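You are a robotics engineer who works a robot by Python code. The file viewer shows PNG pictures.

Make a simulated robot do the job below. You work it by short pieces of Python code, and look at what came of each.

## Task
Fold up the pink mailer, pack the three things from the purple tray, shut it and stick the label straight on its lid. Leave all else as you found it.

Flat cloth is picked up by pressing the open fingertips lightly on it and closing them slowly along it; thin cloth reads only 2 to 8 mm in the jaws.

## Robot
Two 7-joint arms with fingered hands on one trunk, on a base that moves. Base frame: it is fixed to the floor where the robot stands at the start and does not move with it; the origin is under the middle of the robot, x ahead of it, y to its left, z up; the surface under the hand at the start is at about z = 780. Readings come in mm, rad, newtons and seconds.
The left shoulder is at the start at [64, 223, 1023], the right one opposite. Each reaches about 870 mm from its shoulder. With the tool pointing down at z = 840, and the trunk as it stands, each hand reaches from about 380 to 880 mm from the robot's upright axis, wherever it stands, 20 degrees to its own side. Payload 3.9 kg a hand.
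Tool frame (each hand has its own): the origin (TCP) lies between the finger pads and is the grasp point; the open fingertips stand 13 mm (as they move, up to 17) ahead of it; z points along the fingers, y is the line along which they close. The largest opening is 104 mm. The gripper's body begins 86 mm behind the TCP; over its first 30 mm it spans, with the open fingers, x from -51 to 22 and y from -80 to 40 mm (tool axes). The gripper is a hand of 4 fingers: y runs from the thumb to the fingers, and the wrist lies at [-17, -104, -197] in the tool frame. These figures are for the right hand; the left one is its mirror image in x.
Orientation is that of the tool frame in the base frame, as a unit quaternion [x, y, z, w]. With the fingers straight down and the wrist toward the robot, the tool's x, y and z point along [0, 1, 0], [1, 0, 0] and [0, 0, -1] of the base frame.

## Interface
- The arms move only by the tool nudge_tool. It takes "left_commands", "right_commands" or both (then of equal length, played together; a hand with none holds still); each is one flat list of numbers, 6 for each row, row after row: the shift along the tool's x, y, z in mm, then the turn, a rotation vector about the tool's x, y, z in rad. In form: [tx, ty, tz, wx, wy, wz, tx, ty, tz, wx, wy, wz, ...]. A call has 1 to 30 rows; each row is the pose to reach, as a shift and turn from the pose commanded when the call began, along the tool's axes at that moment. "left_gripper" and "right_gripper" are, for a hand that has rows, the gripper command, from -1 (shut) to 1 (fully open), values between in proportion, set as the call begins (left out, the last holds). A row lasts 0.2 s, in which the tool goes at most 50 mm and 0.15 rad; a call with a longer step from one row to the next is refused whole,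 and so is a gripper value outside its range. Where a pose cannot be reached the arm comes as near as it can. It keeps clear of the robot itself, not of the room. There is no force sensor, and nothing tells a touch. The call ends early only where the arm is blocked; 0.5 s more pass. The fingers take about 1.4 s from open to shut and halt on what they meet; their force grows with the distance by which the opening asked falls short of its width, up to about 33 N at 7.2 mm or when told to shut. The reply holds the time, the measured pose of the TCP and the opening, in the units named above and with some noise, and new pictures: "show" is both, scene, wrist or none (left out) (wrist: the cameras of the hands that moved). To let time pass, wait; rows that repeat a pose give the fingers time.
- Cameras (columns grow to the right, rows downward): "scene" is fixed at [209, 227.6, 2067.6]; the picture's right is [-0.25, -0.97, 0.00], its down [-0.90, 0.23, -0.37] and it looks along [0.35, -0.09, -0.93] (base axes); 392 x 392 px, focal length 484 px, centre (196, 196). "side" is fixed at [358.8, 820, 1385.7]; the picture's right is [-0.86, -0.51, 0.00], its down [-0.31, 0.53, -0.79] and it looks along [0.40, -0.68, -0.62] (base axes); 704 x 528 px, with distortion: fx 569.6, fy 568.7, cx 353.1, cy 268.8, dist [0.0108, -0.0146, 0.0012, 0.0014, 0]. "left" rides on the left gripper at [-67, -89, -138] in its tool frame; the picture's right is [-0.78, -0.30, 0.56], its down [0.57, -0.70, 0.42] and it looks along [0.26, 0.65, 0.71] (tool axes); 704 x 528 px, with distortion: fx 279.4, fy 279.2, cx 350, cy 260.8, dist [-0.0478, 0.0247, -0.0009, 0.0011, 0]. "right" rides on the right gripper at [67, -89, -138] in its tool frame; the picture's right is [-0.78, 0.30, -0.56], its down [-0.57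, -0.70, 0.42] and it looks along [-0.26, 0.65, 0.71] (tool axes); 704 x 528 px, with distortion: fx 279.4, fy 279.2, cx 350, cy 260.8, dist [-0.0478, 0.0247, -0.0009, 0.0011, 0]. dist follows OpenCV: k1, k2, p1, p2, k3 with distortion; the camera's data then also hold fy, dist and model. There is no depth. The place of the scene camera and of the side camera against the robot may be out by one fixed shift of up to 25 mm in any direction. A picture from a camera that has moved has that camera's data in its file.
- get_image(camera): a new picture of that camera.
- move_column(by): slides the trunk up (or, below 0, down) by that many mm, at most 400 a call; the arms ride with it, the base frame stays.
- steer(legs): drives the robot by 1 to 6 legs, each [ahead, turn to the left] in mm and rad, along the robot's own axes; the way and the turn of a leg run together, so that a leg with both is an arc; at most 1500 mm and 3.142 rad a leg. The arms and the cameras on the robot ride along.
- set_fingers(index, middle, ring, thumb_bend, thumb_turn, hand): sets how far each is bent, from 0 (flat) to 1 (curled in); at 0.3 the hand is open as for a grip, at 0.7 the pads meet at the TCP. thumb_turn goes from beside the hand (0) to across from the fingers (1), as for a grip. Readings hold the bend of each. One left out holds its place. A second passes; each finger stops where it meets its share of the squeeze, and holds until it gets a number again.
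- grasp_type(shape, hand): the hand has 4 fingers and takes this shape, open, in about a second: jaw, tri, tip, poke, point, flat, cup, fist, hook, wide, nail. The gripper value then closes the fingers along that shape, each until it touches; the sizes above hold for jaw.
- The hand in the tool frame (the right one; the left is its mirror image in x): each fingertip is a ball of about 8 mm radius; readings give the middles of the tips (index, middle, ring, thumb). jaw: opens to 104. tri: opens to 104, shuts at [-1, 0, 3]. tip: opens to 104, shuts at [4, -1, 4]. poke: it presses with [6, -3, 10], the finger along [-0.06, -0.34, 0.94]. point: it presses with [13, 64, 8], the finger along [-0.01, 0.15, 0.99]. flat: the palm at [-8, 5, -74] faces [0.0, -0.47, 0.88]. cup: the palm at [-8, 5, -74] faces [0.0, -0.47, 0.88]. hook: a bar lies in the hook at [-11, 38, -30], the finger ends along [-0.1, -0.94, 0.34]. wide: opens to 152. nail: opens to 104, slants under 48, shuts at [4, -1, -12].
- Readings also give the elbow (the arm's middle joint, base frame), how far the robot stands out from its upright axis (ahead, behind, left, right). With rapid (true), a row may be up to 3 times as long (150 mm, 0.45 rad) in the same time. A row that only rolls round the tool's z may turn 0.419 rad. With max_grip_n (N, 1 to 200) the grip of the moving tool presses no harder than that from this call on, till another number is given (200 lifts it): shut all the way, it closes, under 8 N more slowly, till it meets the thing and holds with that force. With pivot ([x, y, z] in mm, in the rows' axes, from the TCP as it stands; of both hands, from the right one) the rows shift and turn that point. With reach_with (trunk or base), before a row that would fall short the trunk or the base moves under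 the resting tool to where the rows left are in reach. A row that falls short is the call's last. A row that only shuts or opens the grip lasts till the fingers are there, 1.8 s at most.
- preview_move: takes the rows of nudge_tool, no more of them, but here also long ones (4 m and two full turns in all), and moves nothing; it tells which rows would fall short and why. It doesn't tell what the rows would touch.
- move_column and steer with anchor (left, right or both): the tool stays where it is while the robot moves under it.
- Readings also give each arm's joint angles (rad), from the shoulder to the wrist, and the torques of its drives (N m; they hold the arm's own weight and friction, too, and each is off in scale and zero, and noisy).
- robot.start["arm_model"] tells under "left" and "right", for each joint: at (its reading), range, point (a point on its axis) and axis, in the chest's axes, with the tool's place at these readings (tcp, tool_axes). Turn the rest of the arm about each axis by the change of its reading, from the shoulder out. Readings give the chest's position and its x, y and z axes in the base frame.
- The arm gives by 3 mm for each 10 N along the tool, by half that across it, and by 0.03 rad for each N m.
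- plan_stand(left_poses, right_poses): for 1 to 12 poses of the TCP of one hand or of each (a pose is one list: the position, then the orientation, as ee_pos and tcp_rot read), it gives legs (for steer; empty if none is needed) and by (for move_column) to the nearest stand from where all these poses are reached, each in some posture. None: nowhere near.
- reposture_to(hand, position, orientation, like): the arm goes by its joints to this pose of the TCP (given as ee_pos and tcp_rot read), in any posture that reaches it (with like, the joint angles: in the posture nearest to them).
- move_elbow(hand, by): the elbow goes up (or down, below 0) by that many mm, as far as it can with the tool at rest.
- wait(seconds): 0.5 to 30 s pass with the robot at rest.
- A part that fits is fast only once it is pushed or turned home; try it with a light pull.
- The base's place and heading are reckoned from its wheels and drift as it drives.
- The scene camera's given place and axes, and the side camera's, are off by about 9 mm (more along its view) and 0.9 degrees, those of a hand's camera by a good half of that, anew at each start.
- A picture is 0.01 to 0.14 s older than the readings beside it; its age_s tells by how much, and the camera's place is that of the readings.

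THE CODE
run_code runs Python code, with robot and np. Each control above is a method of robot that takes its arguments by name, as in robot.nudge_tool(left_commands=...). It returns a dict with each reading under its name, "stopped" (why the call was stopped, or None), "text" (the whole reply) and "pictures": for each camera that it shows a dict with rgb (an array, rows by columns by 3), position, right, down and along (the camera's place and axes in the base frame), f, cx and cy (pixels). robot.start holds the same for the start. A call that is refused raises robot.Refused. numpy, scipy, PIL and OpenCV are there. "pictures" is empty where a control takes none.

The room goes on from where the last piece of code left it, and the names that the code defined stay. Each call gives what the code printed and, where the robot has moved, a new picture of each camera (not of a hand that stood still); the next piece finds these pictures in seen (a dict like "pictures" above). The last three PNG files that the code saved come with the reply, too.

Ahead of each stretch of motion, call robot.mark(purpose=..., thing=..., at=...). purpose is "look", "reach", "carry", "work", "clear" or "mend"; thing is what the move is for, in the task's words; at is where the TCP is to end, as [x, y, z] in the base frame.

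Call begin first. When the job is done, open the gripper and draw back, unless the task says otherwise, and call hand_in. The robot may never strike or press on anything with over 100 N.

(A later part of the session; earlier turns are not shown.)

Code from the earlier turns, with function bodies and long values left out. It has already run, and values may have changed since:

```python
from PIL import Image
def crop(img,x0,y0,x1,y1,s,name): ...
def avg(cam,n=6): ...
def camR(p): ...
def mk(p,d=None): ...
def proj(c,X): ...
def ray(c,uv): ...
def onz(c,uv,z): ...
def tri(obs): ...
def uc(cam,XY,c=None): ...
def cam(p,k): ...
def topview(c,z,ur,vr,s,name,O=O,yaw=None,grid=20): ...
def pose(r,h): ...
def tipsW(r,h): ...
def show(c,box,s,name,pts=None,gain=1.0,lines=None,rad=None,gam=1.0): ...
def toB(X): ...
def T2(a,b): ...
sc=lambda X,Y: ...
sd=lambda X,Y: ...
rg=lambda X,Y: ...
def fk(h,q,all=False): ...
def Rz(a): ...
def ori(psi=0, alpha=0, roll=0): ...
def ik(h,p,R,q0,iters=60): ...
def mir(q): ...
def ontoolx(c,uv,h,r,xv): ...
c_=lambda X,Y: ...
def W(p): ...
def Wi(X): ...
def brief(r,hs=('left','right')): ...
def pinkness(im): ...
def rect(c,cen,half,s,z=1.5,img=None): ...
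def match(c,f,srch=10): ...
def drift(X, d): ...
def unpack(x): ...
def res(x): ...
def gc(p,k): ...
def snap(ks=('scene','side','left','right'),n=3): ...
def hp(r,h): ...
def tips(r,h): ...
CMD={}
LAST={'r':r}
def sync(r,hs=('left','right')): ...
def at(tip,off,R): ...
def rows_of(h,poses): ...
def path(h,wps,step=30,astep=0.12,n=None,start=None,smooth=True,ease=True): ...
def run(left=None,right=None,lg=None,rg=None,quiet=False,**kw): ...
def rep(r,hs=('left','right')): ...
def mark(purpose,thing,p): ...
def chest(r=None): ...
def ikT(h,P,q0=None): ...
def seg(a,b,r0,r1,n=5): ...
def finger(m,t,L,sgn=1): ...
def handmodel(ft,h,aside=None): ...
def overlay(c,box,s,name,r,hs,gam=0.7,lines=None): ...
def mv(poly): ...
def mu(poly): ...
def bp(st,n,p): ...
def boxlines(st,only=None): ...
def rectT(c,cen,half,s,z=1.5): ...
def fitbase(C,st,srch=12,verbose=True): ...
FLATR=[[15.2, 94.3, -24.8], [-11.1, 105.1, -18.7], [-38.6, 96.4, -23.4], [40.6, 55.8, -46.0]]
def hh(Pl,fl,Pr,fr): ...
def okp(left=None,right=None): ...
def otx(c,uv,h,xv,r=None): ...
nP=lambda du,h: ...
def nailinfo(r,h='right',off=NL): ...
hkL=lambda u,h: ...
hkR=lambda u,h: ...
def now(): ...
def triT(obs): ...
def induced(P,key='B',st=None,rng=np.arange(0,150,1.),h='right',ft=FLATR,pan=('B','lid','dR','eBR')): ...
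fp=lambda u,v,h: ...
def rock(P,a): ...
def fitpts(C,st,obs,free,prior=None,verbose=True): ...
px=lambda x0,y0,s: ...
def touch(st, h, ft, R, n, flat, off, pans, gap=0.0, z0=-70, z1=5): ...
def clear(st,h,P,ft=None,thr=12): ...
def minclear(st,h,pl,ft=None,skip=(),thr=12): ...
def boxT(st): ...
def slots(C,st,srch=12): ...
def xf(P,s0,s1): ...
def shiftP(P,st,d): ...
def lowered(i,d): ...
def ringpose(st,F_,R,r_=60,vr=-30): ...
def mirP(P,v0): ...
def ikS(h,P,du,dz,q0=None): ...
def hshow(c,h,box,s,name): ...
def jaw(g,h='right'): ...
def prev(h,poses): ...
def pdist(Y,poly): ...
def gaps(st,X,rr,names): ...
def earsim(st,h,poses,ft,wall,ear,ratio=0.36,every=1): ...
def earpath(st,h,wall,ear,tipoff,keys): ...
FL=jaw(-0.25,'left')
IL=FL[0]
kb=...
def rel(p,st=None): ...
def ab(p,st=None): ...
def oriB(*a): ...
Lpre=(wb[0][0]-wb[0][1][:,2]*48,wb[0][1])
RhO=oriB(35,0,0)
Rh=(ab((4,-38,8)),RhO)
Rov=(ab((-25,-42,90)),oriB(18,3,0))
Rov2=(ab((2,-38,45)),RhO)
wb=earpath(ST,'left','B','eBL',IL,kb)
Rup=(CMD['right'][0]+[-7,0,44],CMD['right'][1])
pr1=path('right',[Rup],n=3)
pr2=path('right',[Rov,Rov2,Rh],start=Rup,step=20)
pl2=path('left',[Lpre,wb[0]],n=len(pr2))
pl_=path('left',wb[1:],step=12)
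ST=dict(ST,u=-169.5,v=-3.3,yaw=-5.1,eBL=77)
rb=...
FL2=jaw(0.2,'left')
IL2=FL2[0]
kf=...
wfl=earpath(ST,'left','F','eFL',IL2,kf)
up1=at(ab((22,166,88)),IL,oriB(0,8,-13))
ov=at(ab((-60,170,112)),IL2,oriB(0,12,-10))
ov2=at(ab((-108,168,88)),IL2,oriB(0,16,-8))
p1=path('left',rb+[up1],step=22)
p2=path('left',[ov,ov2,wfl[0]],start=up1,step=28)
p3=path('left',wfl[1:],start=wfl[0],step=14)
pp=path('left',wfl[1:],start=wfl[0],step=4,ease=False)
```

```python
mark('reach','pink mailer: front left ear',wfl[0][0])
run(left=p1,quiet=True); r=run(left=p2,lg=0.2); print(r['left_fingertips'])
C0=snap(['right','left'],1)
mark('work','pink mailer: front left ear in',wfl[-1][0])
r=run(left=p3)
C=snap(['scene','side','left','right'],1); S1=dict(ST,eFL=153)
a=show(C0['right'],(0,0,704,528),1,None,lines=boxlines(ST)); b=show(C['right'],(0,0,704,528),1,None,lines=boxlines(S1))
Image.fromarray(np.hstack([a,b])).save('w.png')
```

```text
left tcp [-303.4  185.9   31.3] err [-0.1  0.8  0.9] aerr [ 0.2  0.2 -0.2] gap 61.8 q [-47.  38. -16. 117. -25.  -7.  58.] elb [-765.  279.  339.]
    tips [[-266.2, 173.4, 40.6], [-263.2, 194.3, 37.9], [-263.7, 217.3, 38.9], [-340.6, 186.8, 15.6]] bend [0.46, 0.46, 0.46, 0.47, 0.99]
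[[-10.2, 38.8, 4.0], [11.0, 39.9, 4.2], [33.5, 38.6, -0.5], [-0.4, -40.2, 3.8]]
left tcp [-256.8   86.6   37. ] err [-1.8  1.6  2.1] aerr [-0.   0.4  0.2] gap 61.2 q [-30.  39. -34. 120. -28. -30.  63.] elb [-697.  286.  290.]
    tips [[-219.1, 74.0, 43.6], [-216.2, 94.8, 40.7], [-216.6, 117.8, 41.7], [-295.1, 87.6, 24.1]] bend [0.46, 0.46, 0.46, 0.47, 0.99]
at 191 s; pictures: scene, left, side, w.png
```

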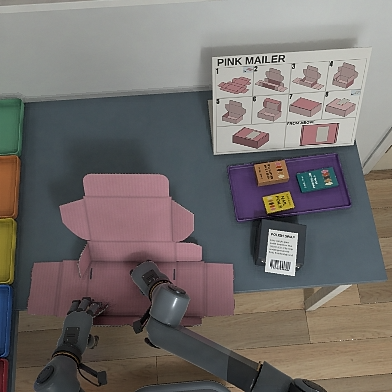

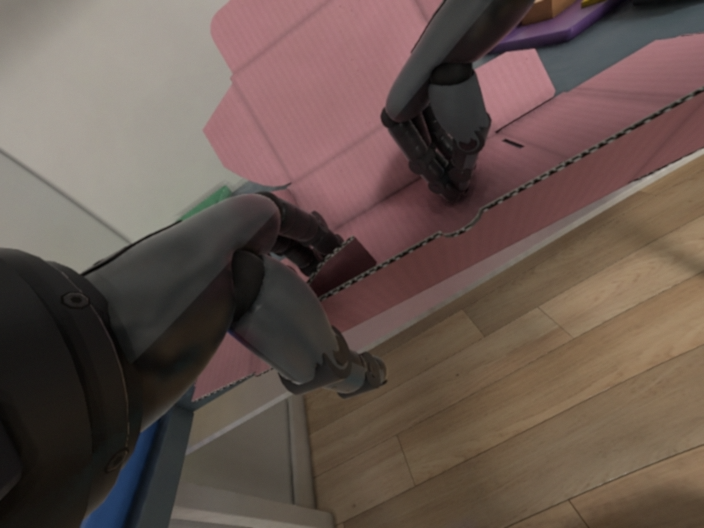

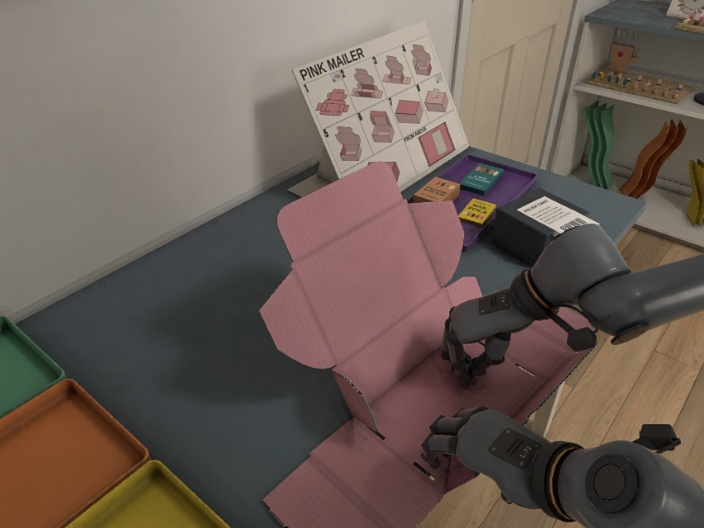

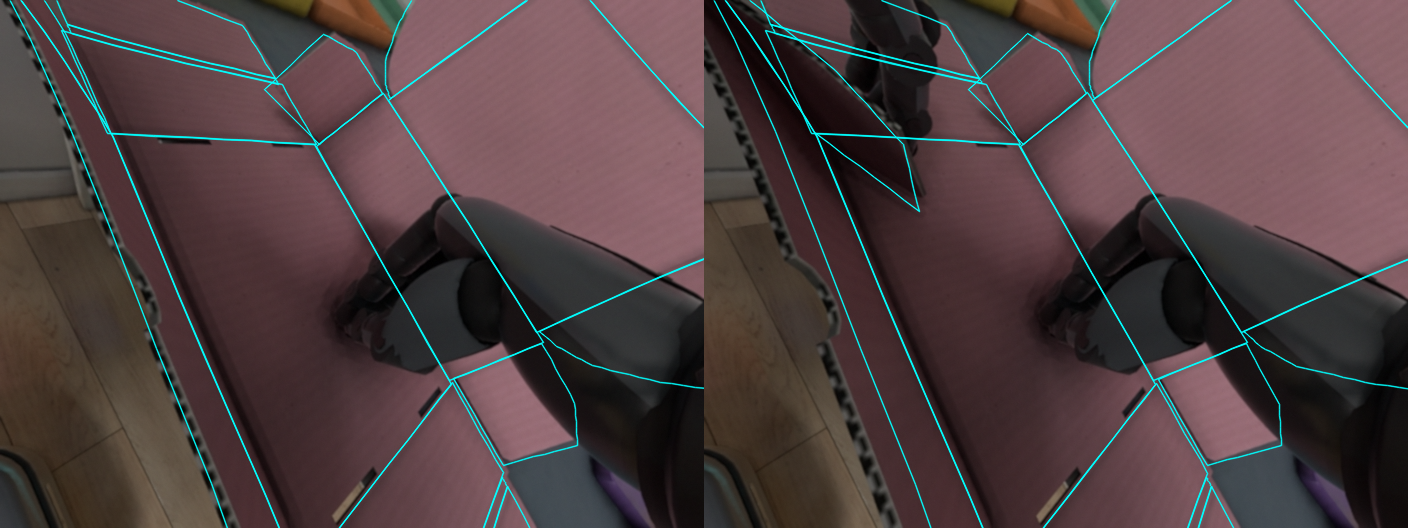

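```python
ST=dict(ST,eBL=83,eFL=78,F=68)
def mirB(P):
    Rb=Rz(ST['yaw']); p=Rb.T@(P[0]-[ST['u'],ST['v'],0]); M=np.diag([1.,-1,1]); return (ab(M@p),Rb@M@Rb.T@P[1]@np.diag([-1.,1,1]))
FR=FL*[-1,1,1]; IR=FR[0]; FR2=FL2*[-1,1,1]; IR2=FR2[0]
rf=earpath(ST,'left','F','eFL',IL2,[(66,125,54,34,9.5,ori(0,12,-8)),(68,95,54,38,9.5,ori(0,12,-8)),(70,70,54,50,12,ori(0,12,-8))])
upL=at(ab((-42,146,100)),IL2,oriB(-5,8,-6))
Lh=mirB(Rh); Lh=(Lh[0]+[0,0,-0.5],Lh[1])
p1=path('left',rf+[upL],step=20)
pl2=path('left',[(ab((-45,115,108)),oriB(-18,4,-3)),(ab((-5,50,90)),oriB(-32,0,0)),(ab((3,39,45)),Lh[1]),Lh],start=upL,step=22)
kb2=[(63,0,54,52,23,ori(0,0,-27)),(70,0,54,39,9.5,ori(0,0,-27)),(70,30,54,35,9.5,ori(0,0,-27)),(67,60,54,33,9.5,ori(0,0,-25)),(64,90,54,31,9.5,ori(0,3,-20)),(62,120,54,31,9.5,ori(0,8,-18)),(61,153,54,31,9.5,ori(0,14,-18))]
wbr=[mirB(P) for P in earpath(ST,'left','B','eBL',IL,kb2)]
Rpre=(wbr[0][0]-wbr[0][1][:,2]*50,wbr[0][1])
pr2=path('right',[(ab((0,-42,50)),CMD['right'][1]),(ab((15,-110,85)),oriB(20,0,15)),(ab((55,-190,100)),oriB(5,0,25)),Rpre,wbr[0]],n=len(pl2)+3)
pl2+=[pl2[-1]]*3
print(len(p1),len(pl2),minclear(ST,'left',p1[-2:],FL2),minclear(ST,'left',pl2[:5],FL2),minclear(ST,'left',pl2[5:],jaw(-0.7,'left')),minclear(ST,'right',pr2,FR,thr=15))
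print([hh(a,FL,b,FR)[0] for a,b in zip(pl2,pr2)])
pp=path('right',wbr[1:],start=wbr[0],step=4,ease=False)
for ra in (0.05,0.3): print(ra,earsim(ST,'right',pp,FR,'B','eBR',ra)[::-4][::-1])
print(minclear(dict(ST,B=80),'right',pp[:16],FR,skip=('eBR',),thr=25),minclear(ST,'right',pp,FR,skip=('eBR',),thr=25),min(hh(Lh,jaw(-1,'left'),P,FR) for P in pp))
print(okp(left=p1+pl2,right=[CMD['right']]*len(p1)+pr2+wbr[1:]))
```

```text
8 16 {'eFL': (10.7, 'i11', 0)} {} {'base': (-8.0, 'm11', 7), 'table': (-5.0, 'm11', 7)} {'base': (12.1, 'i11', 0), 'eBR': (8.6, 'i11', 14), 'table': (13.7, 'r11', 15)}
[135, 124, 111, 105, 104, 104, 108, 120, 139, 160, 179, 191, 194, 189, 180, 169]
0.05 [(63, 0, []), (64, 11, [('eBR', 'i8')]), (65, 26, [('eBR', 'i11')]), (64, 41, [('eBR', 'i11')]), (64, 58, [('eBR', 'i11')]), (64, 73, [('eBR', 'i11')]), (63, 90, [('eBR', 'i11')]), (63, 106, [('eBR', 'i11')]), (62, 122, [('eBR', 'i11')]), (62, 137, [('eBR', 'i11')]), (62, 153, [('eBR', 'i11')])]
0.3 [(63, 0, []), (67, 9, [('eBR', 'i8')]), (74, 20, [('eBR', 'i11')]), (72, 37, [('eBR', 'i11')]), (69, 56, [('eBR', 'i11')]), (66, 73, [('eBR', 'i11')]), (63, 90, [('eBR', 'i11')]), (61, 106, [('eBR', 'i11')]), (59, 120, [('eBR', 'i11')]), (57, 135, [('eBR', 'i11')]), (56, 150, [('eBR', 'i11')])]
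{'oR': (15.7, 'r11', 9), 'table': (11.2, 'r11', 4), 'tR': (13.4, 'r11', 10), 'iR': (12.4, 'r11', 9)} {'oR': (15.7, 'r11', 9), 'table': (11.2, 'r11', 4), 'tR': (13.4, 'r11', 10), 'iR': (12.4, 'r11', 9), 'base': (19.6, 't10', 42), 'B': (18.3, 'r11', 42), 'dR': (22.7, 'm5', 42), 'lid': (22.9, 'm5', 42)} (55, 'cam', 'cam')
True
at 191 s; pictures: scene, side
```

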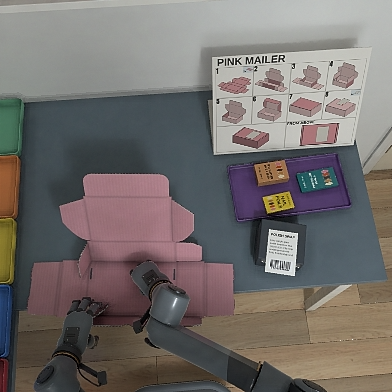

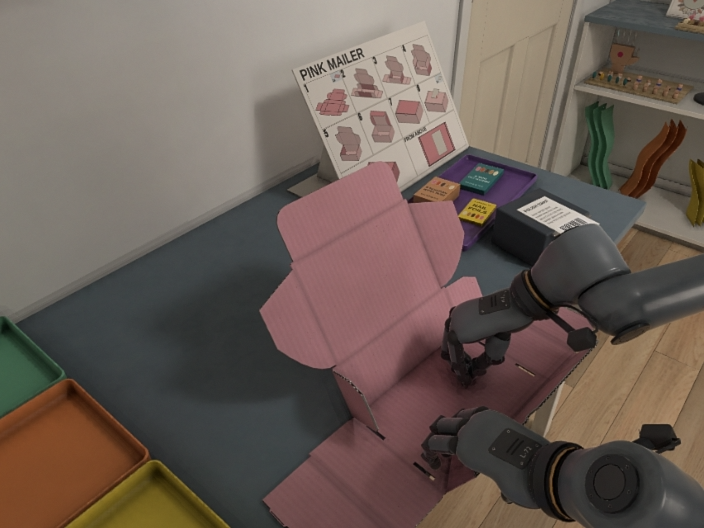

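```python
mark('clear','pink mailer: front left ear',upL[0])
run(left=p1,quiet=True)
mark('reach','pink mailer: back right ear',wbr[0][0])
r=run(left=pl2,right=pr2,lg=-1,rg=-0.25); print(r['left_fingertips'],r['right_fingertips'])
C=snap(['scene','side','left','right'],1); S1=fitbase(C,ST,8)
a=show(C['left'],(0,0,704,528),1,None,lines=boxlines(ST)); b=show(C['right'],(0,0,704,528),1,None,lines=boxlines(ST))
Image.fromarray(np.hstack([a,b])).save('w.png'); print(rel(tips(r,'right')[0]))
```

```text
left tcp [-160.1   35.6   14.4] err [2.6 0.7 6.9] aerr [-0.3 -0.   0.1] gap 0.0 q [ 19.  53. -61. 108.  26. -36.  27.] elb [-471.  343.  325.]
    tips [[-164.0, 29.4, 12.0], [-151.2, 42.1, 10.9], [-136.9, 55.6, 13.9], [-161.4, 39.9, 13.1]] bend [0.72, 0.72, 0.71, 0.73, 1.0]
right tcp [ -96.  -192.5   36.6] err [-1.2 -3.1  1.2] aerr [-0.  -0.3  0.1] gap 36.9 q [ -0.  20. -29. 100.  12. -45.  47.] elb [-536. -401.  226.]
    tips [[-68.8, -184.8, 36.9], [-70.0, -203.1, 29.2], [-71.6, -222.8, 22.4], [-124.2, -188.8, 33.4]] bend [0.55, 0.55, 0.56, 0.57, 1.0]
[[-7.3, 1.0, 2.4], [10.7, 2.6, 3.5], [30.2, 4.9, 0.4], [2.4, -3.8, 1.3]] [[9.1, 26.4, 4.4], [-10.8, 26.8, 3.0], [-31.5, 26.9, 0.0], [-0.2, -28.4, 3.3]]
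base [-168.7   -3.3   -5.3] [('scene', [1.9, -0.7]), ('side', [3.6, -0.8]), ('left', [-0.3, 0.5]), ('left', [-1.0, 0.6]), ('left', [-1.3, 0.8]), ('right', [-0.0, -0.5])]
[ 116.4 -171.8   36.9]
at 197 s; pictures: scene, right, left, side, w.png
```

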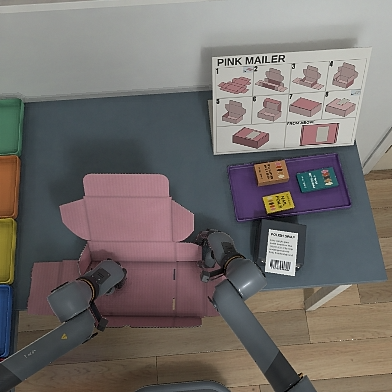

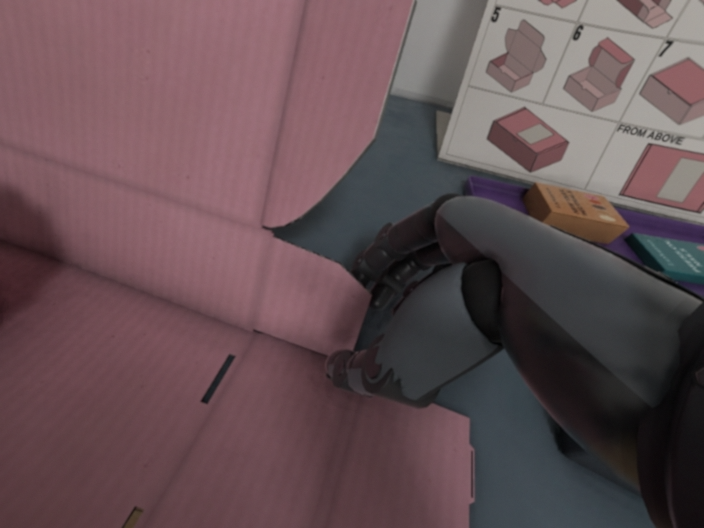

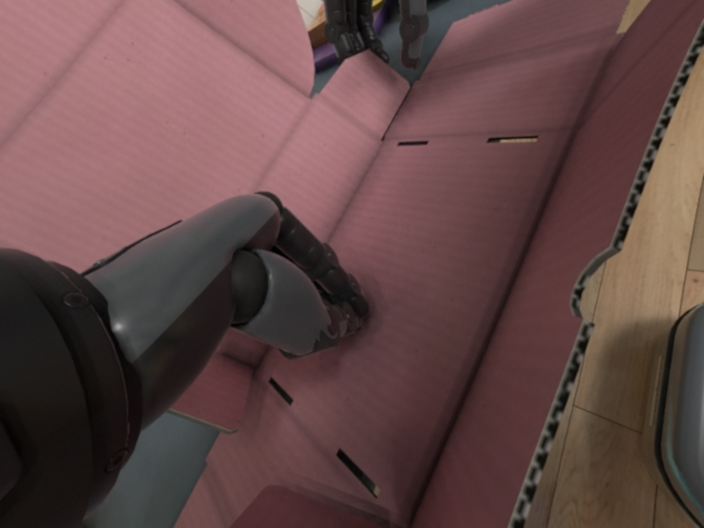

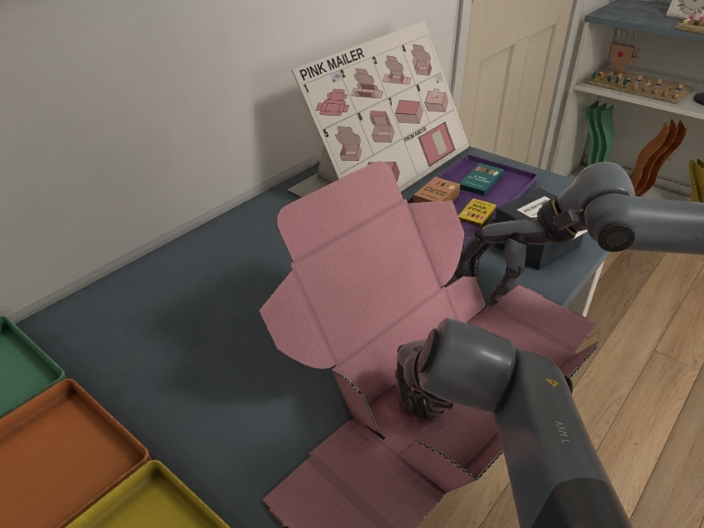

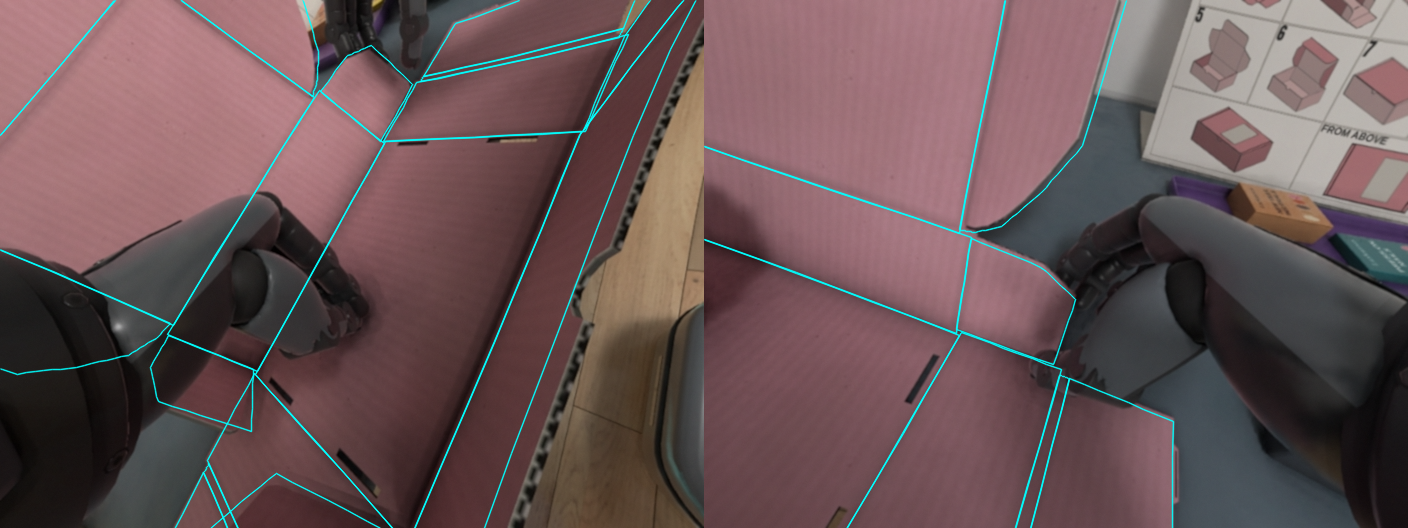

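```python
obs=[('left','F',(-147,15),np.array([588.,322.])),('left','F',(-147,-15),np.array([617.,248.])),('left','F',(-147,0),np.array([603.,284.]))][:2]
S1=fitpts(C,ST,obs,['F']); ST['F']=S1['F']
wbr=[(P[0]+[0.5,2.5,-0.5],P[1]) for P in wbr]
pr_=path('right',wbr[1:],step=14)
if okp(right=pr_):
    mark('work','pink mailer: back right ear in',wbr[-1][0])
    r=run(right=pr_)
    C=snap(['scene','side','left','right'],1); S1=dict(ST,eBR=153)
    a=show(C['left'],(0,0,704,528),1,None,lines=boxlines(S1)); b=show(C['right'],(0,0,704,528),1,None,lines=boxlines(S1))
    Image.fromarray(np.hstack([a,b])).save('w.png')
```

```text
{'F': 63.6} res [17.   8.7]
right tcp [-142.8  -84.    39.4] err [ 0.5 -1.8  2.1] aerr [ 0.1 -0.1  0.1] gap 38.1 q [ -4.  12. -47.  95. -38. -46.  81.] elb [-560. -355.  211.]
    tips [[-115.5, -78.4, 44.3], [-117.1, -97.7, 39.5], [-119.5, -118.2, 35.8], [-169.2, -78.8, 29.7]] bend [0.55, 0.55, 0.56, 0.55, 1.0]
at 202 s; pictures: scene, right, side, w.png
```

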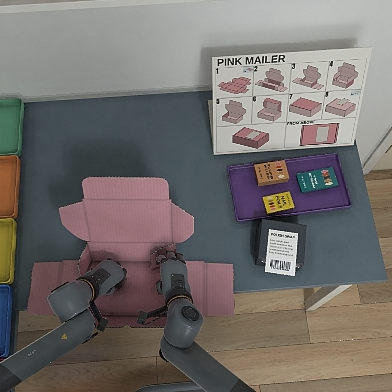

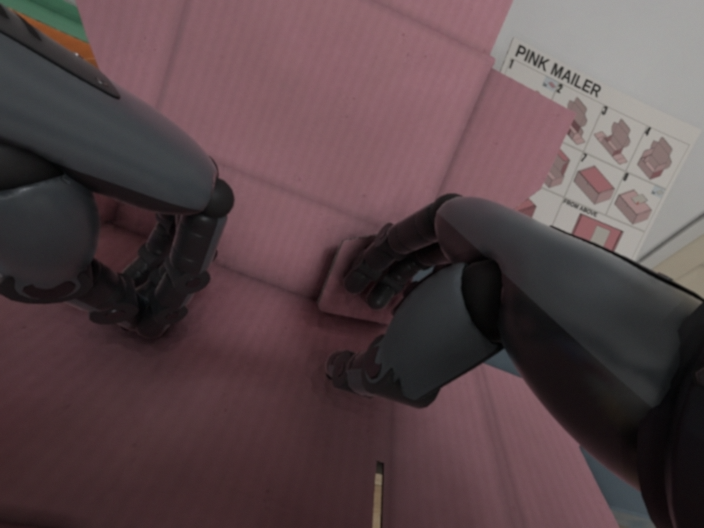

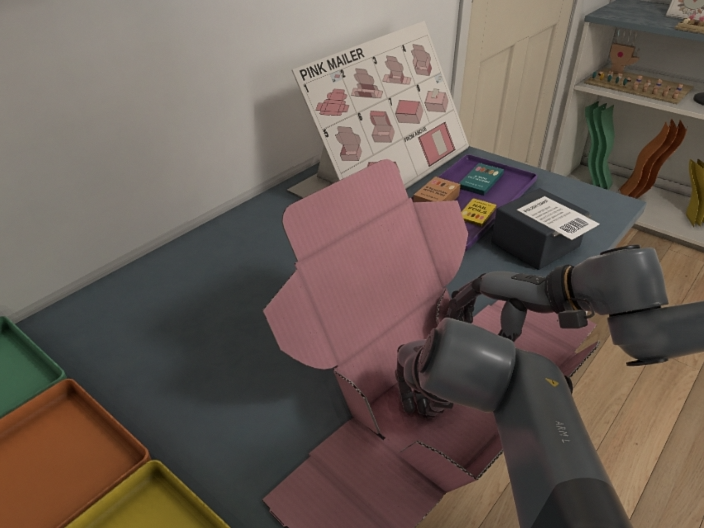

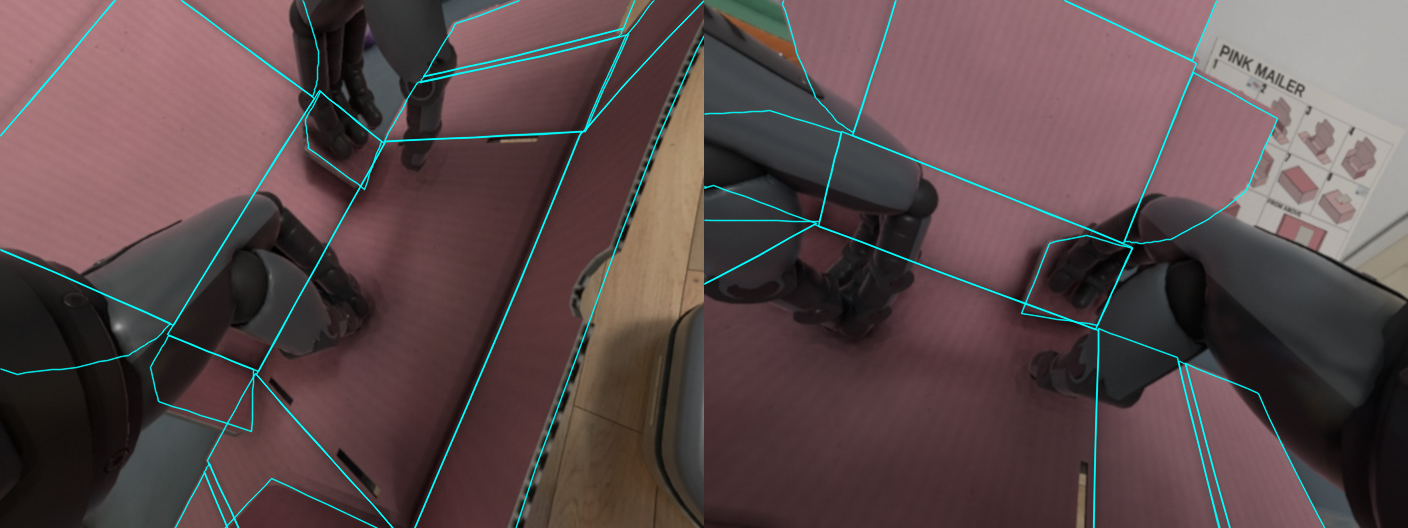

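```python
ST=dict(ST,eBR=82,F=63,B=64)
rb=[mirB(P) for P in earpath(ST,'left','B','eBL',IL,[(63,125,54,34,9.5,ori(0,8,-18)),(63,95,54,36,9.5,ori(0,5,-18)),(63,66,52,40,11,ori(0,5,-18))])]
def fr_plan(psi,al,ro):
    kf=[(63,0,52,54,23,ori(psi,al,ro)),(70,0,52,42,9.5,ori(psi,al,ro)),(70,30,53,36,9.5,ori(psi,al,ro)),(67,60,54,33,9.5,ori(psi,al,ro)),(64,90,54,32,9.5,ori(psi,al-2,ro)),(62,120,54,32,9.5,ori(psi,al-2,ro)),(60,154,54,32,9.5,ori(psi,al,ro))]
    w=[(P[0]+[0,2,-1],P[1]) for P in earpath(ST,'right','F','eFR',IR2,kf)]
    up1=at(ab((22,-166,90)),IR,oriB(3,8,16)); ov=at(ab((-60,-170,114)),IR2,oriB(psi*.6,8,ro)); ov2=at(ab((-116,-168,88)),IR2,oriB(psi,al,ro))
    p1=path('right',rb+[up1],step=22); p2=path('right',[ov,ov2,w[0]],start=up1,step=28); p3=path('right',w[1:],start=w[0],step=14)
    return w,p1,p2,p3
for psi,al,ro in ((12,12,14),(20,12,12),(15,8,20)):
    w,p1,p2,p3=fr_plan(psi,al,ro); pp=path('right',w[1:],start=w[0],step=4,ease=False)
    print((psi,al,ro),minclear(ST,'right',p2,FR2,thr=15),minclear(ST,'right',pp,FR2,skip=('eFR',),thr=15),min(hh(CMD['left'],jaw(-1,'left'),P,FR2) for P in pp),okp(right=p1+p2+p3))
    print(earsim(ST,'right',pp,FR2,'F','eFR',0.15)[::-4][::-1])
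```

```text
(12, 12, 14) {'eFR': (0.8, 'm9', 8)} {'F': (8.7, 't8', 33)} (98, 'i0', 'i8') True
[(63, 7, [('eFR', 'm8')]), (68, 16, [('eFR', 'm8')]), (73, 24, [('eFR', 'i7')]), (70, 41, [('eFR', 'i8')]), (67, 58, [('eFR', 'i8')]), (65, 73, [('eFR', 'i11')]), (63, 90, [('eFR', 'i11')]), (62, 107, [('eFR', 'i11')]), (61, 123, [('eFR', 'i11')]), (60, 138, [('eFR', 'i11')]), (59, 155, [('eFR', 'i11')])]
(20, 12, 12) {'eFR': (-2.5, 'm9', 8)} {'F': (9.2, 't8', 35)} (96, 'palm', 'i7') True
[(66, 9, [('eFR', 'm8')]), (70, 19, [('eFR', 'm8')]), (72, 27, [('eFR', 'i7')]), (71, 41, [('eFR', 'i7')]), (68, 58, [('eFR', 'i8')]), (65, 73, [('eFR', 'i8')]), (63, 90, [('eFR', 'i11')]), (62, 107, [('eFR', 'i11')]), (61, 123, [('eFR', 'i11')]), (60, 138, [('eFR', 'i11')]), (59, 155, [('eFR', 'i11')])]
(15, 8, 20) {'eFR': (-1.3, 'm8', 8)} {'F': (6.9, 't8', 34)} (98, 'i0', 'i8') True
[(65, 9, [('eFR', 'm8')]), (67, 17, [('eFR', 'm8')]), (72, 27, [('eFR', 'i7')]), (70, 41, [('eFR', 'i7')]), (67, 57, [('eFR', 'i8')]), (64, 73, [('eFR', 'i11')]), (63, 91, [('eFR', 'i11')]), (62, 108, [('eFR', 'i11')]), (60, 123, [('eFR', 'i11')]), (59, 138, [('eFR', 'i11')]), (59, 155, [('eFR', 'i11')])]
at 202 s; pictures: scene, side
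```

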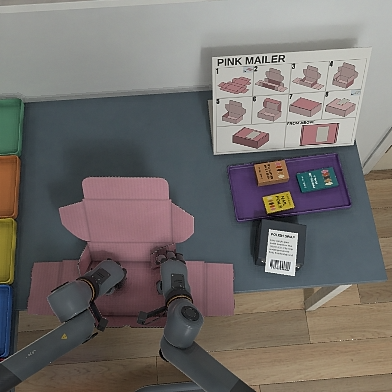

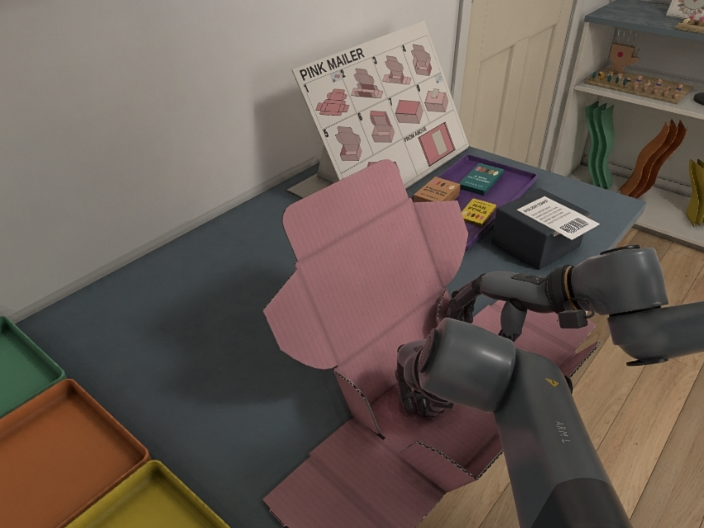

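```python
psi,al,ro=10,12,14
kf=[(63,0,52,58,31,ori(psi,al,ro)),(70,0,52,44,11,ori(psi,al,ro)),(70,30,53,36,9.5,ori(psi,al,ro)),(67,60,54,33,9.5,ori(psi,al,ro)),(64,90,54,32,9.5,ori(psi,al-2,ro)),(62,120,54,32,9.5,ori(psi,al-2,ro)),(60,154,54,32,9.5,ori(psi,al,ro))]
w=[(P[0]+[0,2,-1],P[1]) for P in earpath(ST,'right','F','eFR',IR2,kf)]
up1=at(ab((22,-166,90)),IR,oriB(3,8,16)); ov=at(ab((-60,-170,114)),IR2,oriB(psi*.6,8,ro)); ov2=at(ab((-125,-168,90)),IR2,oriB(psi,al,ro))
p1=path('right',rb+[up1],step=22); p2=path('right',[ov,ov2,w[0]],start=up1,step=28); p3=path('right',w[1:],start=w[0],step=14)
print(minclear(ST,'right',p1[-3:],FR),minclear(ST,'right',p2,FR2,thr=15))
if okp(right=p1+p2+p3):
    mark('reach','pink mailer: front right ear',w[0][0])
    run(right=p1,quiet=True); r=run(right=p2,rg=0.2)
    mark('work','pink mailer: front right ear in',w[-1][0])
    r=run(right=p3)
    C=snap(['scene','side','left','right'],1); S1=dict(ST,eFR=154)
    a=show(C['left'],(0,0,704,528),1,None,lines=boxlines(S1)); b=show(C['right'],(0,0,704,528),1,None,lines=boxlines(S1))
    Image.fromarray(np.hstack([a,b])).save('w.png')
```

```text
{} {'eFR': (9.9, 'm8', 9)}
right tcp [-349.9 -171.4   30.8] err [-0.4 -3.1  0.6] aerr [ 0.1 -0.2 -0.1] gap 60.3 q [-41.  32. -45. 120. -53. -30.  79.] elb [-745. -434.  302.]
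    tips [[-312.8, -159.0, 38.0], [-310.5, -179.9, 32.6], [-309.3, -202.4, 30.5], [-388.9, -172.0, 19.6]] bend [0.46, 0.46, 0.46, 0.48, 1.0]
right tcp [-275.4  -78.7   36.2] err [-0.1 -0.6 -0.2] aerr [-0.  -0.1 -0.1] gap 62.3 q [-19.  21. -56. 110. -44. -45.  74.] elb [-651. -394.  236.]
    tips [[-236.8, -66.3, 42.5], [-236.0, -87.2, 38.0], [-234.8, -109.7, 35.9], [-314.4, -79.3, 25.1]] bend [0.46, 0.46, 0.46, 0.46, 1.0]
at 210 s; pictures: scene, right, side, w.png
```

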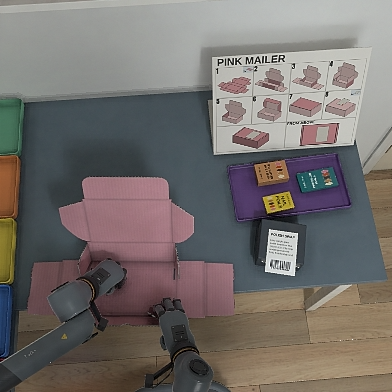

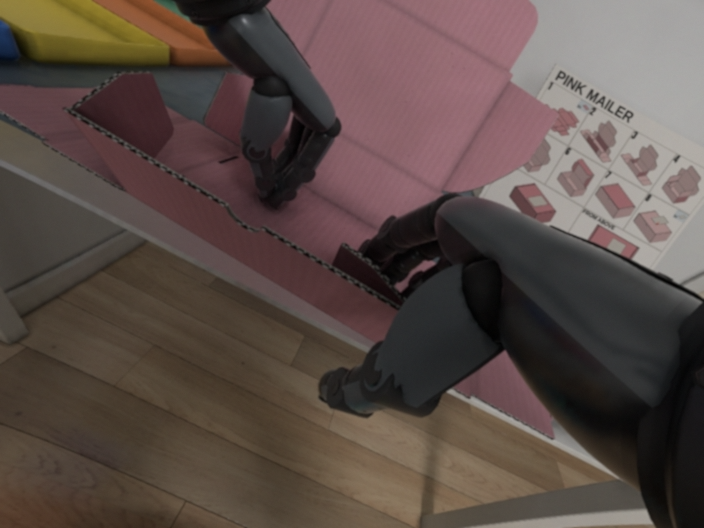

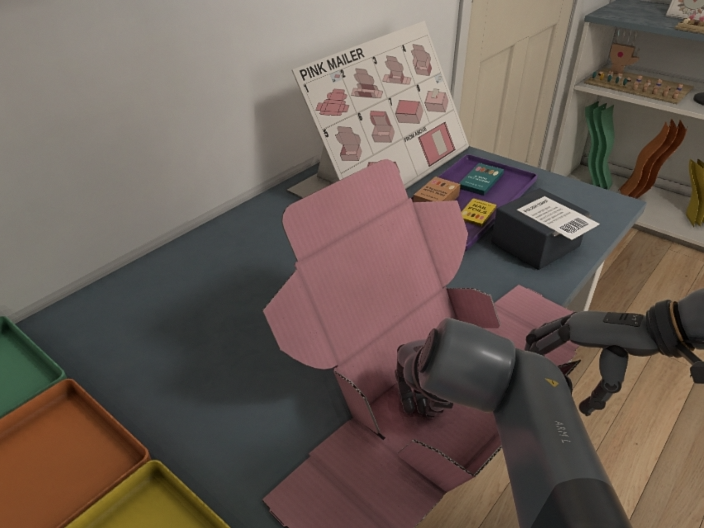

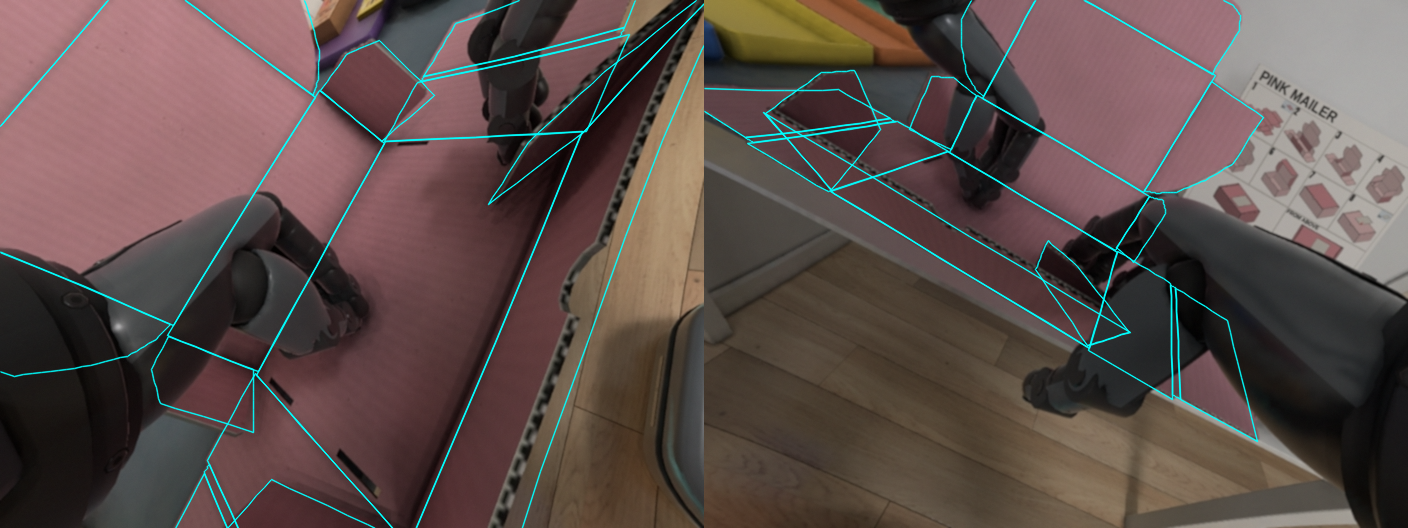

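```python
ST=dict(ST,eFR=81,F=66)
JO=np.array([[12,59.8,3.9],[-11,59.6,4.4],[-35.6,60,0.3],[0,-60.3,0.7]]); IO=JO[0]
def side(st,s,O,th,bias=8):
    T=min(90,th/2+min(bias,th/4)); return dict(st,**{'o'+s:O,'t'+s:T,'i'+s:th-T})
def onflap(st,s,O,th,ur,d,R,tip,off=9.5):
    S=side(st,s,O,th); sg=1 if s=='L' else -1
    return S,at(bp(S,'i'+s,(ur,sg*(199+d),-off)),tip,R)
keys=[(0,0,-47,40,oriB(27,72,0),20),(12,0,-46,42,oriB(27,70,0),10.5),(35,0,-40,45,oriB(28,66,0),9.5),(62,0,-32,47,oriB(29,60,0),9.5),(90,0,-26,48,oriB(30,55,0),9.5),(90,25,-22,47,oriB(29,48,0),9.5),(90,48,-12,46,oriB(27,40,0),9.5),(90,68,10,45,oriB(22,33,0),9.5)]
KS=[onflap(ST,'R',O,th,ur,d,R,IO,off) for O,th,ur,d,R,off in keys]
q=np.array(LAST['r']['right_joint angles'])
for (S,P),k in zip(KS,keys):
    q,e,ea,J,mg=ikT('right',P,q)
    print(k[:2],'idx',rel(P[0]+P[1]@IO),'th',rel(P[0]+P[1]@JO[3]),clear(S,'right',P,JO,14),hh(CMD['left'],jaw(-1,'left'),P,JO)[0],np.degrees(q).round(),round(e))
```

```text
(0, 0) idx [ -47. -239.  -20.] th [ -77.3 -267.9 -133.2] {'iR': (-2.0, 'm7', 'out'), 'table': (10.9, 'r11')} 252 [  11.   19.  -87.   18. -110.  -98.  171.] 9
(12, 0) idx [ -46.  -240.5   15.3] th [ -79.8 -271.2  -96.5] {'iR': (-2.2, 'm8', 'out')} 247 [  13.   35.  -91.   46. -106.  -93.  171.] 1
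(35, 0) idx [ -40.  -226.7   64.5] th [ -80.1 -261.6  -43.9] {'iR': (0.0, 'i11', 'out')} 227 [  15.   48.  -90.   71. -106.  -83.  163.] 0
(62, 0) idx [ -32.  -186.5  108.6] th [ -81.1 -227.4    6.1] {'iR': (0.0, 'i11', 'out')} 187 [  16.   56.  -88.   90. -102.  -72.  152.] 0
(90, 0) idx [ -26.  -127.5  129. ] th [ -81.9 -173.6   32.5] {'iR': (0.0, 'i11', 'out')} 134 [ 14.  54. -83.  98. -96. -61. 141.] 0
(90, 25) idx [ -22.  -104.5  127.2] th [ -88.5 -155.1   40.1] {'iR': (-0.0, 'i11', 'out')} 111 [  9.  52. -77. 104. -89. -52. 130.] 0
(90, 48) idx [-12.  -86.5 117.8] th [ -90.4 -139.9   43. ] {'iR': (0.0, 'i11', 'out')} 89 [  2.  46. -69. 107. -78. -44. 113.] 0
(90, 68) idx [ 10.  -75.2 104.9] th [ -80.5 -124.7   42.1] {'F': (5.7, 't10', 'in'), 'eFR': (-2.0, 't7', 'out'), 'oR': (-1.1, 't10', 'out'), 'tR': (9.4, 't7', 'out'), 'iR': (-0.0, 'i11', 'out')} 71 [ -2.  37. -63. 107. -64. -44.  94.] 0
at 210 s; pictures: none, as the robot has not moved
```

```python
S0=side(ST,'R',0,0); q0=np.array(LAST['r']['right_joint angles']); res=[]
for psi in (25,40,55,70):
  for al in (55,62,70):
    for ro in (-25,0,20):
        R=oriB(psi,al,ro); tp=JO[:3]@R.T; tp-=tp[0]
        ur=-47-max(0,tp[:,0].max()-22); 
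        for dep in range(10,45,2):
            P=at(ab((ur,-243,-dep)),IO,R); c=clear(S0,'right',P,JO,14)
            if c.get('iR',(9,))[0]>1: break
        q=q0
        for Pi in path('right',[P],step=60,astep=0.3): q,e,ea,J,mg=ikT('right',Pi,q)
        print((psi,al,ro),'ur',round(ur),'dep',dep,c.get('table'),np.degrees(q).round(),round(e),round(mg))
```

```text
(25, 55, -25) ur -47 dep 44 None [  10.   41.  -88.   56. -106.  -77.  144.] 0 28
(25, 55, 0) ur -47 dep 36 (12.4, 'r11') [  11.   39.  -91.   54. -103.  -79.  169.] 0 3
(25, 55, 20) ur -47 dep 18 (13.1, 'r11') [ 14.  41. -98.  58. -96. -81. 171.] 10 1
(25, 62, -25) ur -47 dep 40 None [  12.   35.  -90.   45. -109.  -84.  150.] 0 22
(25, 62, 0) ur -47 dep 28 (12.6, 'r11') [  12.   33.  -92.   43. -104.  -87.  171.] 1 1
(25, 62, 20) ur -47 dep 16 (13.4, 'r11') [ 13.  33. -96.  47. -97. -88. 171.] 12 1
(25, 70, -25) ur -47 dep 34 None [  13.   27.  -90.   28. -112.  -94.  158.] 0 14
(25, 70, 0) ur -47 dep 24 (12.8, 'r11') [  11.   22.  -91.   23. -105.  -96.  171.] 7 1
(25, 70, 20) ur -47 dep 12 (13.6, 'r11') [ 11.  24. -93.  32. -98. -96. 171.] 16 1
(40, 55, -25) ur -47 dep 44 (4.1, 'r11') [  20.   43.  -99.   50. -112.  -78.  155.] 0 17
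(40, 55, 0) ur -50 dep 30 (3.9, 'r11') [  23.   42. -107.   51. -105.  -81.  171.] 5 1
(40, 55, 20) ur -49 dep 20 (3.9, 'r11') [  25.   41. -113.   53.  -99.  -83.  171.] 17 1
(40, 62, -25) ur -47 dep 42 (4.2, 'r11') [  19.   35.  -99.   35. -114.  -87.  162.] 0 10
(40, 62, 0) ur -50 dep 24 (3.9, 'r11') [  21.   35. -106.   39. -105.  -89.  171.] 8 1
(40, 62, 20) ur -48 dep 16 (3.9, 'r11') [  21.   36. -109.   43.  -99.  -90.  171.] 19 1
(40, 70, -25) ur -47 dep 34 (4.3, 'r11') [  17.   21.  -91.    9. -123.  -99.  171.] 2 1
(40, 70, 0) ur -50 dep 20 (3.9, 'r11') [  16.   23.  -99.   18. -109.  -98.  171.] 14 1
(40, 70, 20) ur -48 dep 12 (3.9, 'r11') [  17.   27. -103.   29. -101.  -97.  171.] 22 1
(55, 55, -25) ur -55 dep 44 (3.9, 'r11') [  27.   40. -108.   41. -119.  -83.  166.] 0 6
(55, 55, 0) ur -60 dep 30 (3.9, 'r11') [  31.   39. -120.   43. -108.  -86.  171.] 12 1
(55, 55, 20) ur -58 dep 18 (3.9, 'r11') [-12.  23. -28.  51. -20.  69.  43.] 0 46
(55, 62, -25) ur -55 dep 38 (3.9, 'r11') [  25.   31. -107.   23. -121.  -93.  171.] 2 1
(55, 62, 0) ur -59 dep 24 (3.9, 'r11') [  26.   32. -115.   29. -110.  -94.  171.] 15 1
(55, 62, 20) ur -58 dep 16 (3.9, 'r11') [ -7.  20. -33.  41. -10.  78.  37.] 0 37
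(55, 70, -25) ur -55 dep 32 (3.9, 'r11') [  16.   28.  -62.   20. -163.  -96.  171.] 17 1
(55, 70, 0) ur -59 dep 20 (3.9, 'r11') [  18.   20.  -76.    5. -144. -103.  171.] 21 1
(55, 70, 20) ur -57 dep 12 (3.9, 'r11') [  21.   26. -110.   21. -106. -100.  171.] 29 1
(70, 55, -25) ur -62 dep 42 (3.9, 'r11') [  32.   33. -117.   26. -124.  -91.  171.] 4 1
(70, 55, 0) ur -67 dep 32 (3.8, 'r11') [  3.  25. -39.  32. -21.  84.  26.] 0 30
(70, 55, 20) ur -65 dep 20 (3.8, 'r11') [  1.  27. -40.  36. -19.  81.  46.] 0 34
(70, 62, -25) ur -62 dep 38 (3.9, 'r11') [  23.   31.  -76.   20. -162.  -95.  171.] 12 1
(70, 62, 0) ur -67 dep 26 (3.8, 'r11') [  19.   24. -109.   21.   50.   97.   12.] 0 18
(70, 62, 20) ur -65 dep 16 (3.8, 'r11') [  7.  23. -55.  23.  -1.  91.  39.] 0 21
(70, 70, -25) ur -62 dep 34 (3.9, 'r11') [  21.   29.  -65.   20. -163. -100.  171.] 55 1
(70, 70, 0) ur -67 dep 22 (3.8, 'r11') [  18.   15. -138.    8.   83.  109.   15.] 27 6
(70, 70, 20) ur -65 dep 14 (3.8, 'r11') [  22.   22. -128.   27.   75.  104.   25.] 12 11
at 210 s; pictures: none, as the robot has not moved
```

```python
FT=np.vstack([np.array(FLATR)[:3],JO[3]]); IF_=FT[0]; MF_=FT[1]
lk=[(0,0,-42,36,oriB(30,34,0),19),(10,0,-42,38,oriB(30,34,0),11),(30,0,-36,42,oriB(28,34,0),10),(55,0,-28,45,oriB(26,34,0),10),(75,0,-22,46,oriB(25,35,0),10),(88,0,-20,46,oriB(24,35,0),10)]
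LS=[onflap(ST,'R',O,th,ur,d,R,MF_,off) for O,th,ur,d,R,off in lk]
q=np.array(LAST['r']['right_joint angles'])
for (S,P),k in zip(LS,lk):
    q,e,ea,J,mg=ikT('right',P,q)
    print(k[:2],'idx',rel(P[0]+P[1]@IF_),'mid',rel(P[0]+P[1]@MF_),'th',rel(P[0]+P[1]@JO[3]),clear(S,'right',P,FT,14),np.degrees(q).round(),round(e))
rf=[(P[0]+[0,1,0],P[1]) for P in earpath(ST,'right','F','eFR',IR2,[(64,125,54,34,9.5,ori(10,10,14)),(65,95,54,34,9.5,ori(10,10,14)),(66,62,54,38,12,ori(12,12,12))])]
out1=at(ab((-85,-195,38)),IR2,oriB(20,20,8)); out2=at(ab((-118,-222,-5)),IR2,oriB(27,28,3))
low=LS[0][1]; low1=(low[0]+Rz(ST['yaw']+30)@[-22,0,-2],low[1])
pin=path('right',rf+[out1,out2,low1,low],step=26)
print(len(pin),minclear(ST,'right',pin[6:],FR2,thr=15),minclear(ST,'right',pin[8:],JO,thr=15))
print(okp(right=pin+[P for S,P in LS[1:]]))
```

```text
(0, 0) idx [ -65.9 -218.4  -20. ] mid [ -42. -235.  -19.] th [-156.9 -288.5 -127.6] {'iR': (7.2, 'm7', 'out')} [   8.   52.  -86.   77. -101.  -53.  157.] 0
(10, 0) idx [ -65.9 -220.5    8.8] mid [ -42.  -237.1    9.8] th [-156.9 -290.6  -98.7] {'iR': (-1.2, 'i10', 'out')} [ 10.  57. -88.  85. -97. -53. 153.] 0
(30, 0) idx [ -59.3 -212.1   51.9] mid [ -36.  -229.5   52.8] th [-152.7 -279.   -55.7] {'iR': (-7.4, 'i11', 'out')} [  6.  62. -82.  96. -93. -51. 145.] 0
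(55, 0) idx [ -50.6 -180.2   96.5] mid [ -28.  -198.5   97.5] th [-146.4 -243.8  -11.1] {'iR': (-8.6, 'i9', 'in')} [ -1.  61. -74. 106. -86. -47. 132.] 0
(75, 0) idx [ -44.3 -141.9  118.9] mid [ -22.  -160.5  120.1] th [-139.4 -203.     9.3] {'iR': (-8.7, 'i8', 'out')} [ -4.  55. -70. 108. -83. -46. 121.] 0
(88, 0) idx [ -42.  -113.4  125.4] mid [ -20.  -132.4  126.6] th [-138.1 -172.9   15.8] {'iR': (-8.9, 'i8', 'out')} [ -6.  49. -68. 108. -80. -46. 114.] 0
15 {} {'iR': (4.5, 'r11', 1)}
True
at 210 s; pictures: scene, side
```

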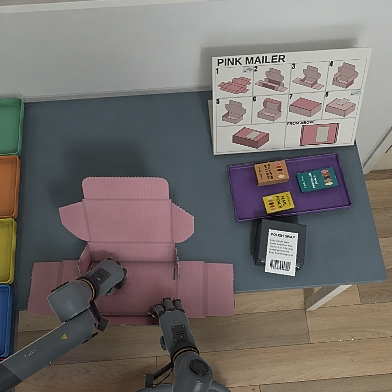

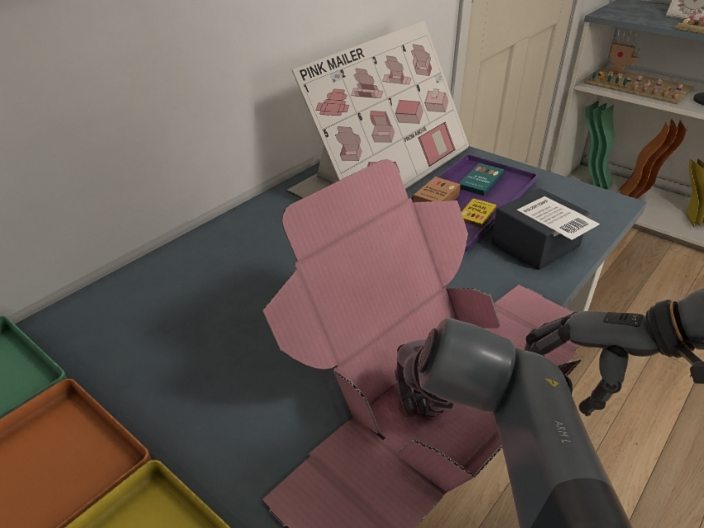

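```python
lk=[(0,0,-53,30,oriB(24,33,0),20),(10,0,-52,33,oriB(24,33,0),10.5),(30,0,-44,40,oriB(24,34,0),9.5),(55,0,-34,45,oriB(24,34,0),9.5),(75,0,-28,47,oriB(24,35,0),9.5),(88,0,-25,47,oriB(24,35,0),9.5)]
LS=[onflap(ST,'R',O,th,ur,d,R,IF_,off) for O,th,ur,d,R,off in lk]
for (S,P),k in zip(LS,lk): print(k[:2],'idx',rel(P[0]+P[1]@IF_),clear(S,'right',P,FT,14))
out1=at(ab((-88,-195,38)),IR2,oriB(18,20,8)); out2=at(ab((-125,-225,-5)),IR2,oriB(22,28,3))
low=LS[0][1]; low1=(low[0]+Rz(ST['yaw']+24)@[-22,0,-2],low[1])
pin=path('right',rf+[out1,out2,low1,low],step=26)
print(minclear(ST,'right',pin[6:],FR2,thr=15))
if okp(right=pin+[P for S,P in LS[1:]]):
    mark('reach','pink mailer: right side flap',low[0])
    r=run(right=pin)
    r=robot.set_fingers(index=0,middle=0,ring=0,thumb_bend=0.3,hand='right'); LAST['r']=r; rep(r,('right',)); print(r['right_fingertips'])
    C=snap(['scene','side','left','right'],1)
    a=show(C['left'],(0,0,704,528),1,None,lines=boxlines(ST)); b=show(C['right'],(0,0,704,528),1,None,lines=boxlines(ST))
    Image.fromarray(np.hstack([a,b])).save('w.png')
```

```text
(0, 0) idx [ -53. -229.  -20.] {'iR': (5.5, 'i8', 'out'), 'table': (10.4, 'm11')}
(10, 0) idx [ -52.  -232.1    9.5] {'iR': (-1.8, 'i9', 'out'), 'table': (13.2, 'r11')}
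(30, 0) idx [ -44.  -227.5   52.3] {'iR': (0.0, 'i11', 'out')}
(55, 0) idx [ -34.  -198.1   97.8] {'iR': (0.0, 'i11', 'out')}
(75, 0) idx [ -28.  -160.3  121.2] {'iR': (0.0, 'i11', 'out')}
(88, 0) idx [ -25.  -132.   127.6] {'iR': (0.0, 'i11', 'out')}
{}
right tcp [-298.9 -264.4  -91.3] err [ 0.9 -2.1  0.9] aerr [ 0.4 -0.1 -0.1] gap 62.3 q [-38.   1. -11.  81. -39.  29.  26.] elb [-722. -303.  250.]
    tips [[-268.5, -243.4, -73.3], [-262.7, -264.0, -73.2], [-257.4, -285.7, -70.4], [-329.3, -274.7, -116.0]] bend [0.46, 0.46, 0.46, 0.46, 1.0]
right tcp [-299.1 -264.4  -91.2] err [ 0.7 -2.1  1. ] aerr [ 0.4 -0.1 -0.1] gap 130.6 q [-38.   1. -11.  81. -39.  29.  26.] elb [-722. -299.  254.]
    tips [[-244.3, -229.7, -34.6], [-229.9, -252.0, -33.9], [-226.1, -279.9, -30.1], [-344.9, -282.3, -124.4]] bend [0.11, 0.12, 0.09, 0.31, 1.0]
[[15.5, 83.7, -12.7], [-10.2, 89.6, -9.9], [-37.8, 87.2, -16.2], [-2.4, -59.3, 0.8]]
at 216 s; pictures: scene, right, side, w.png
```

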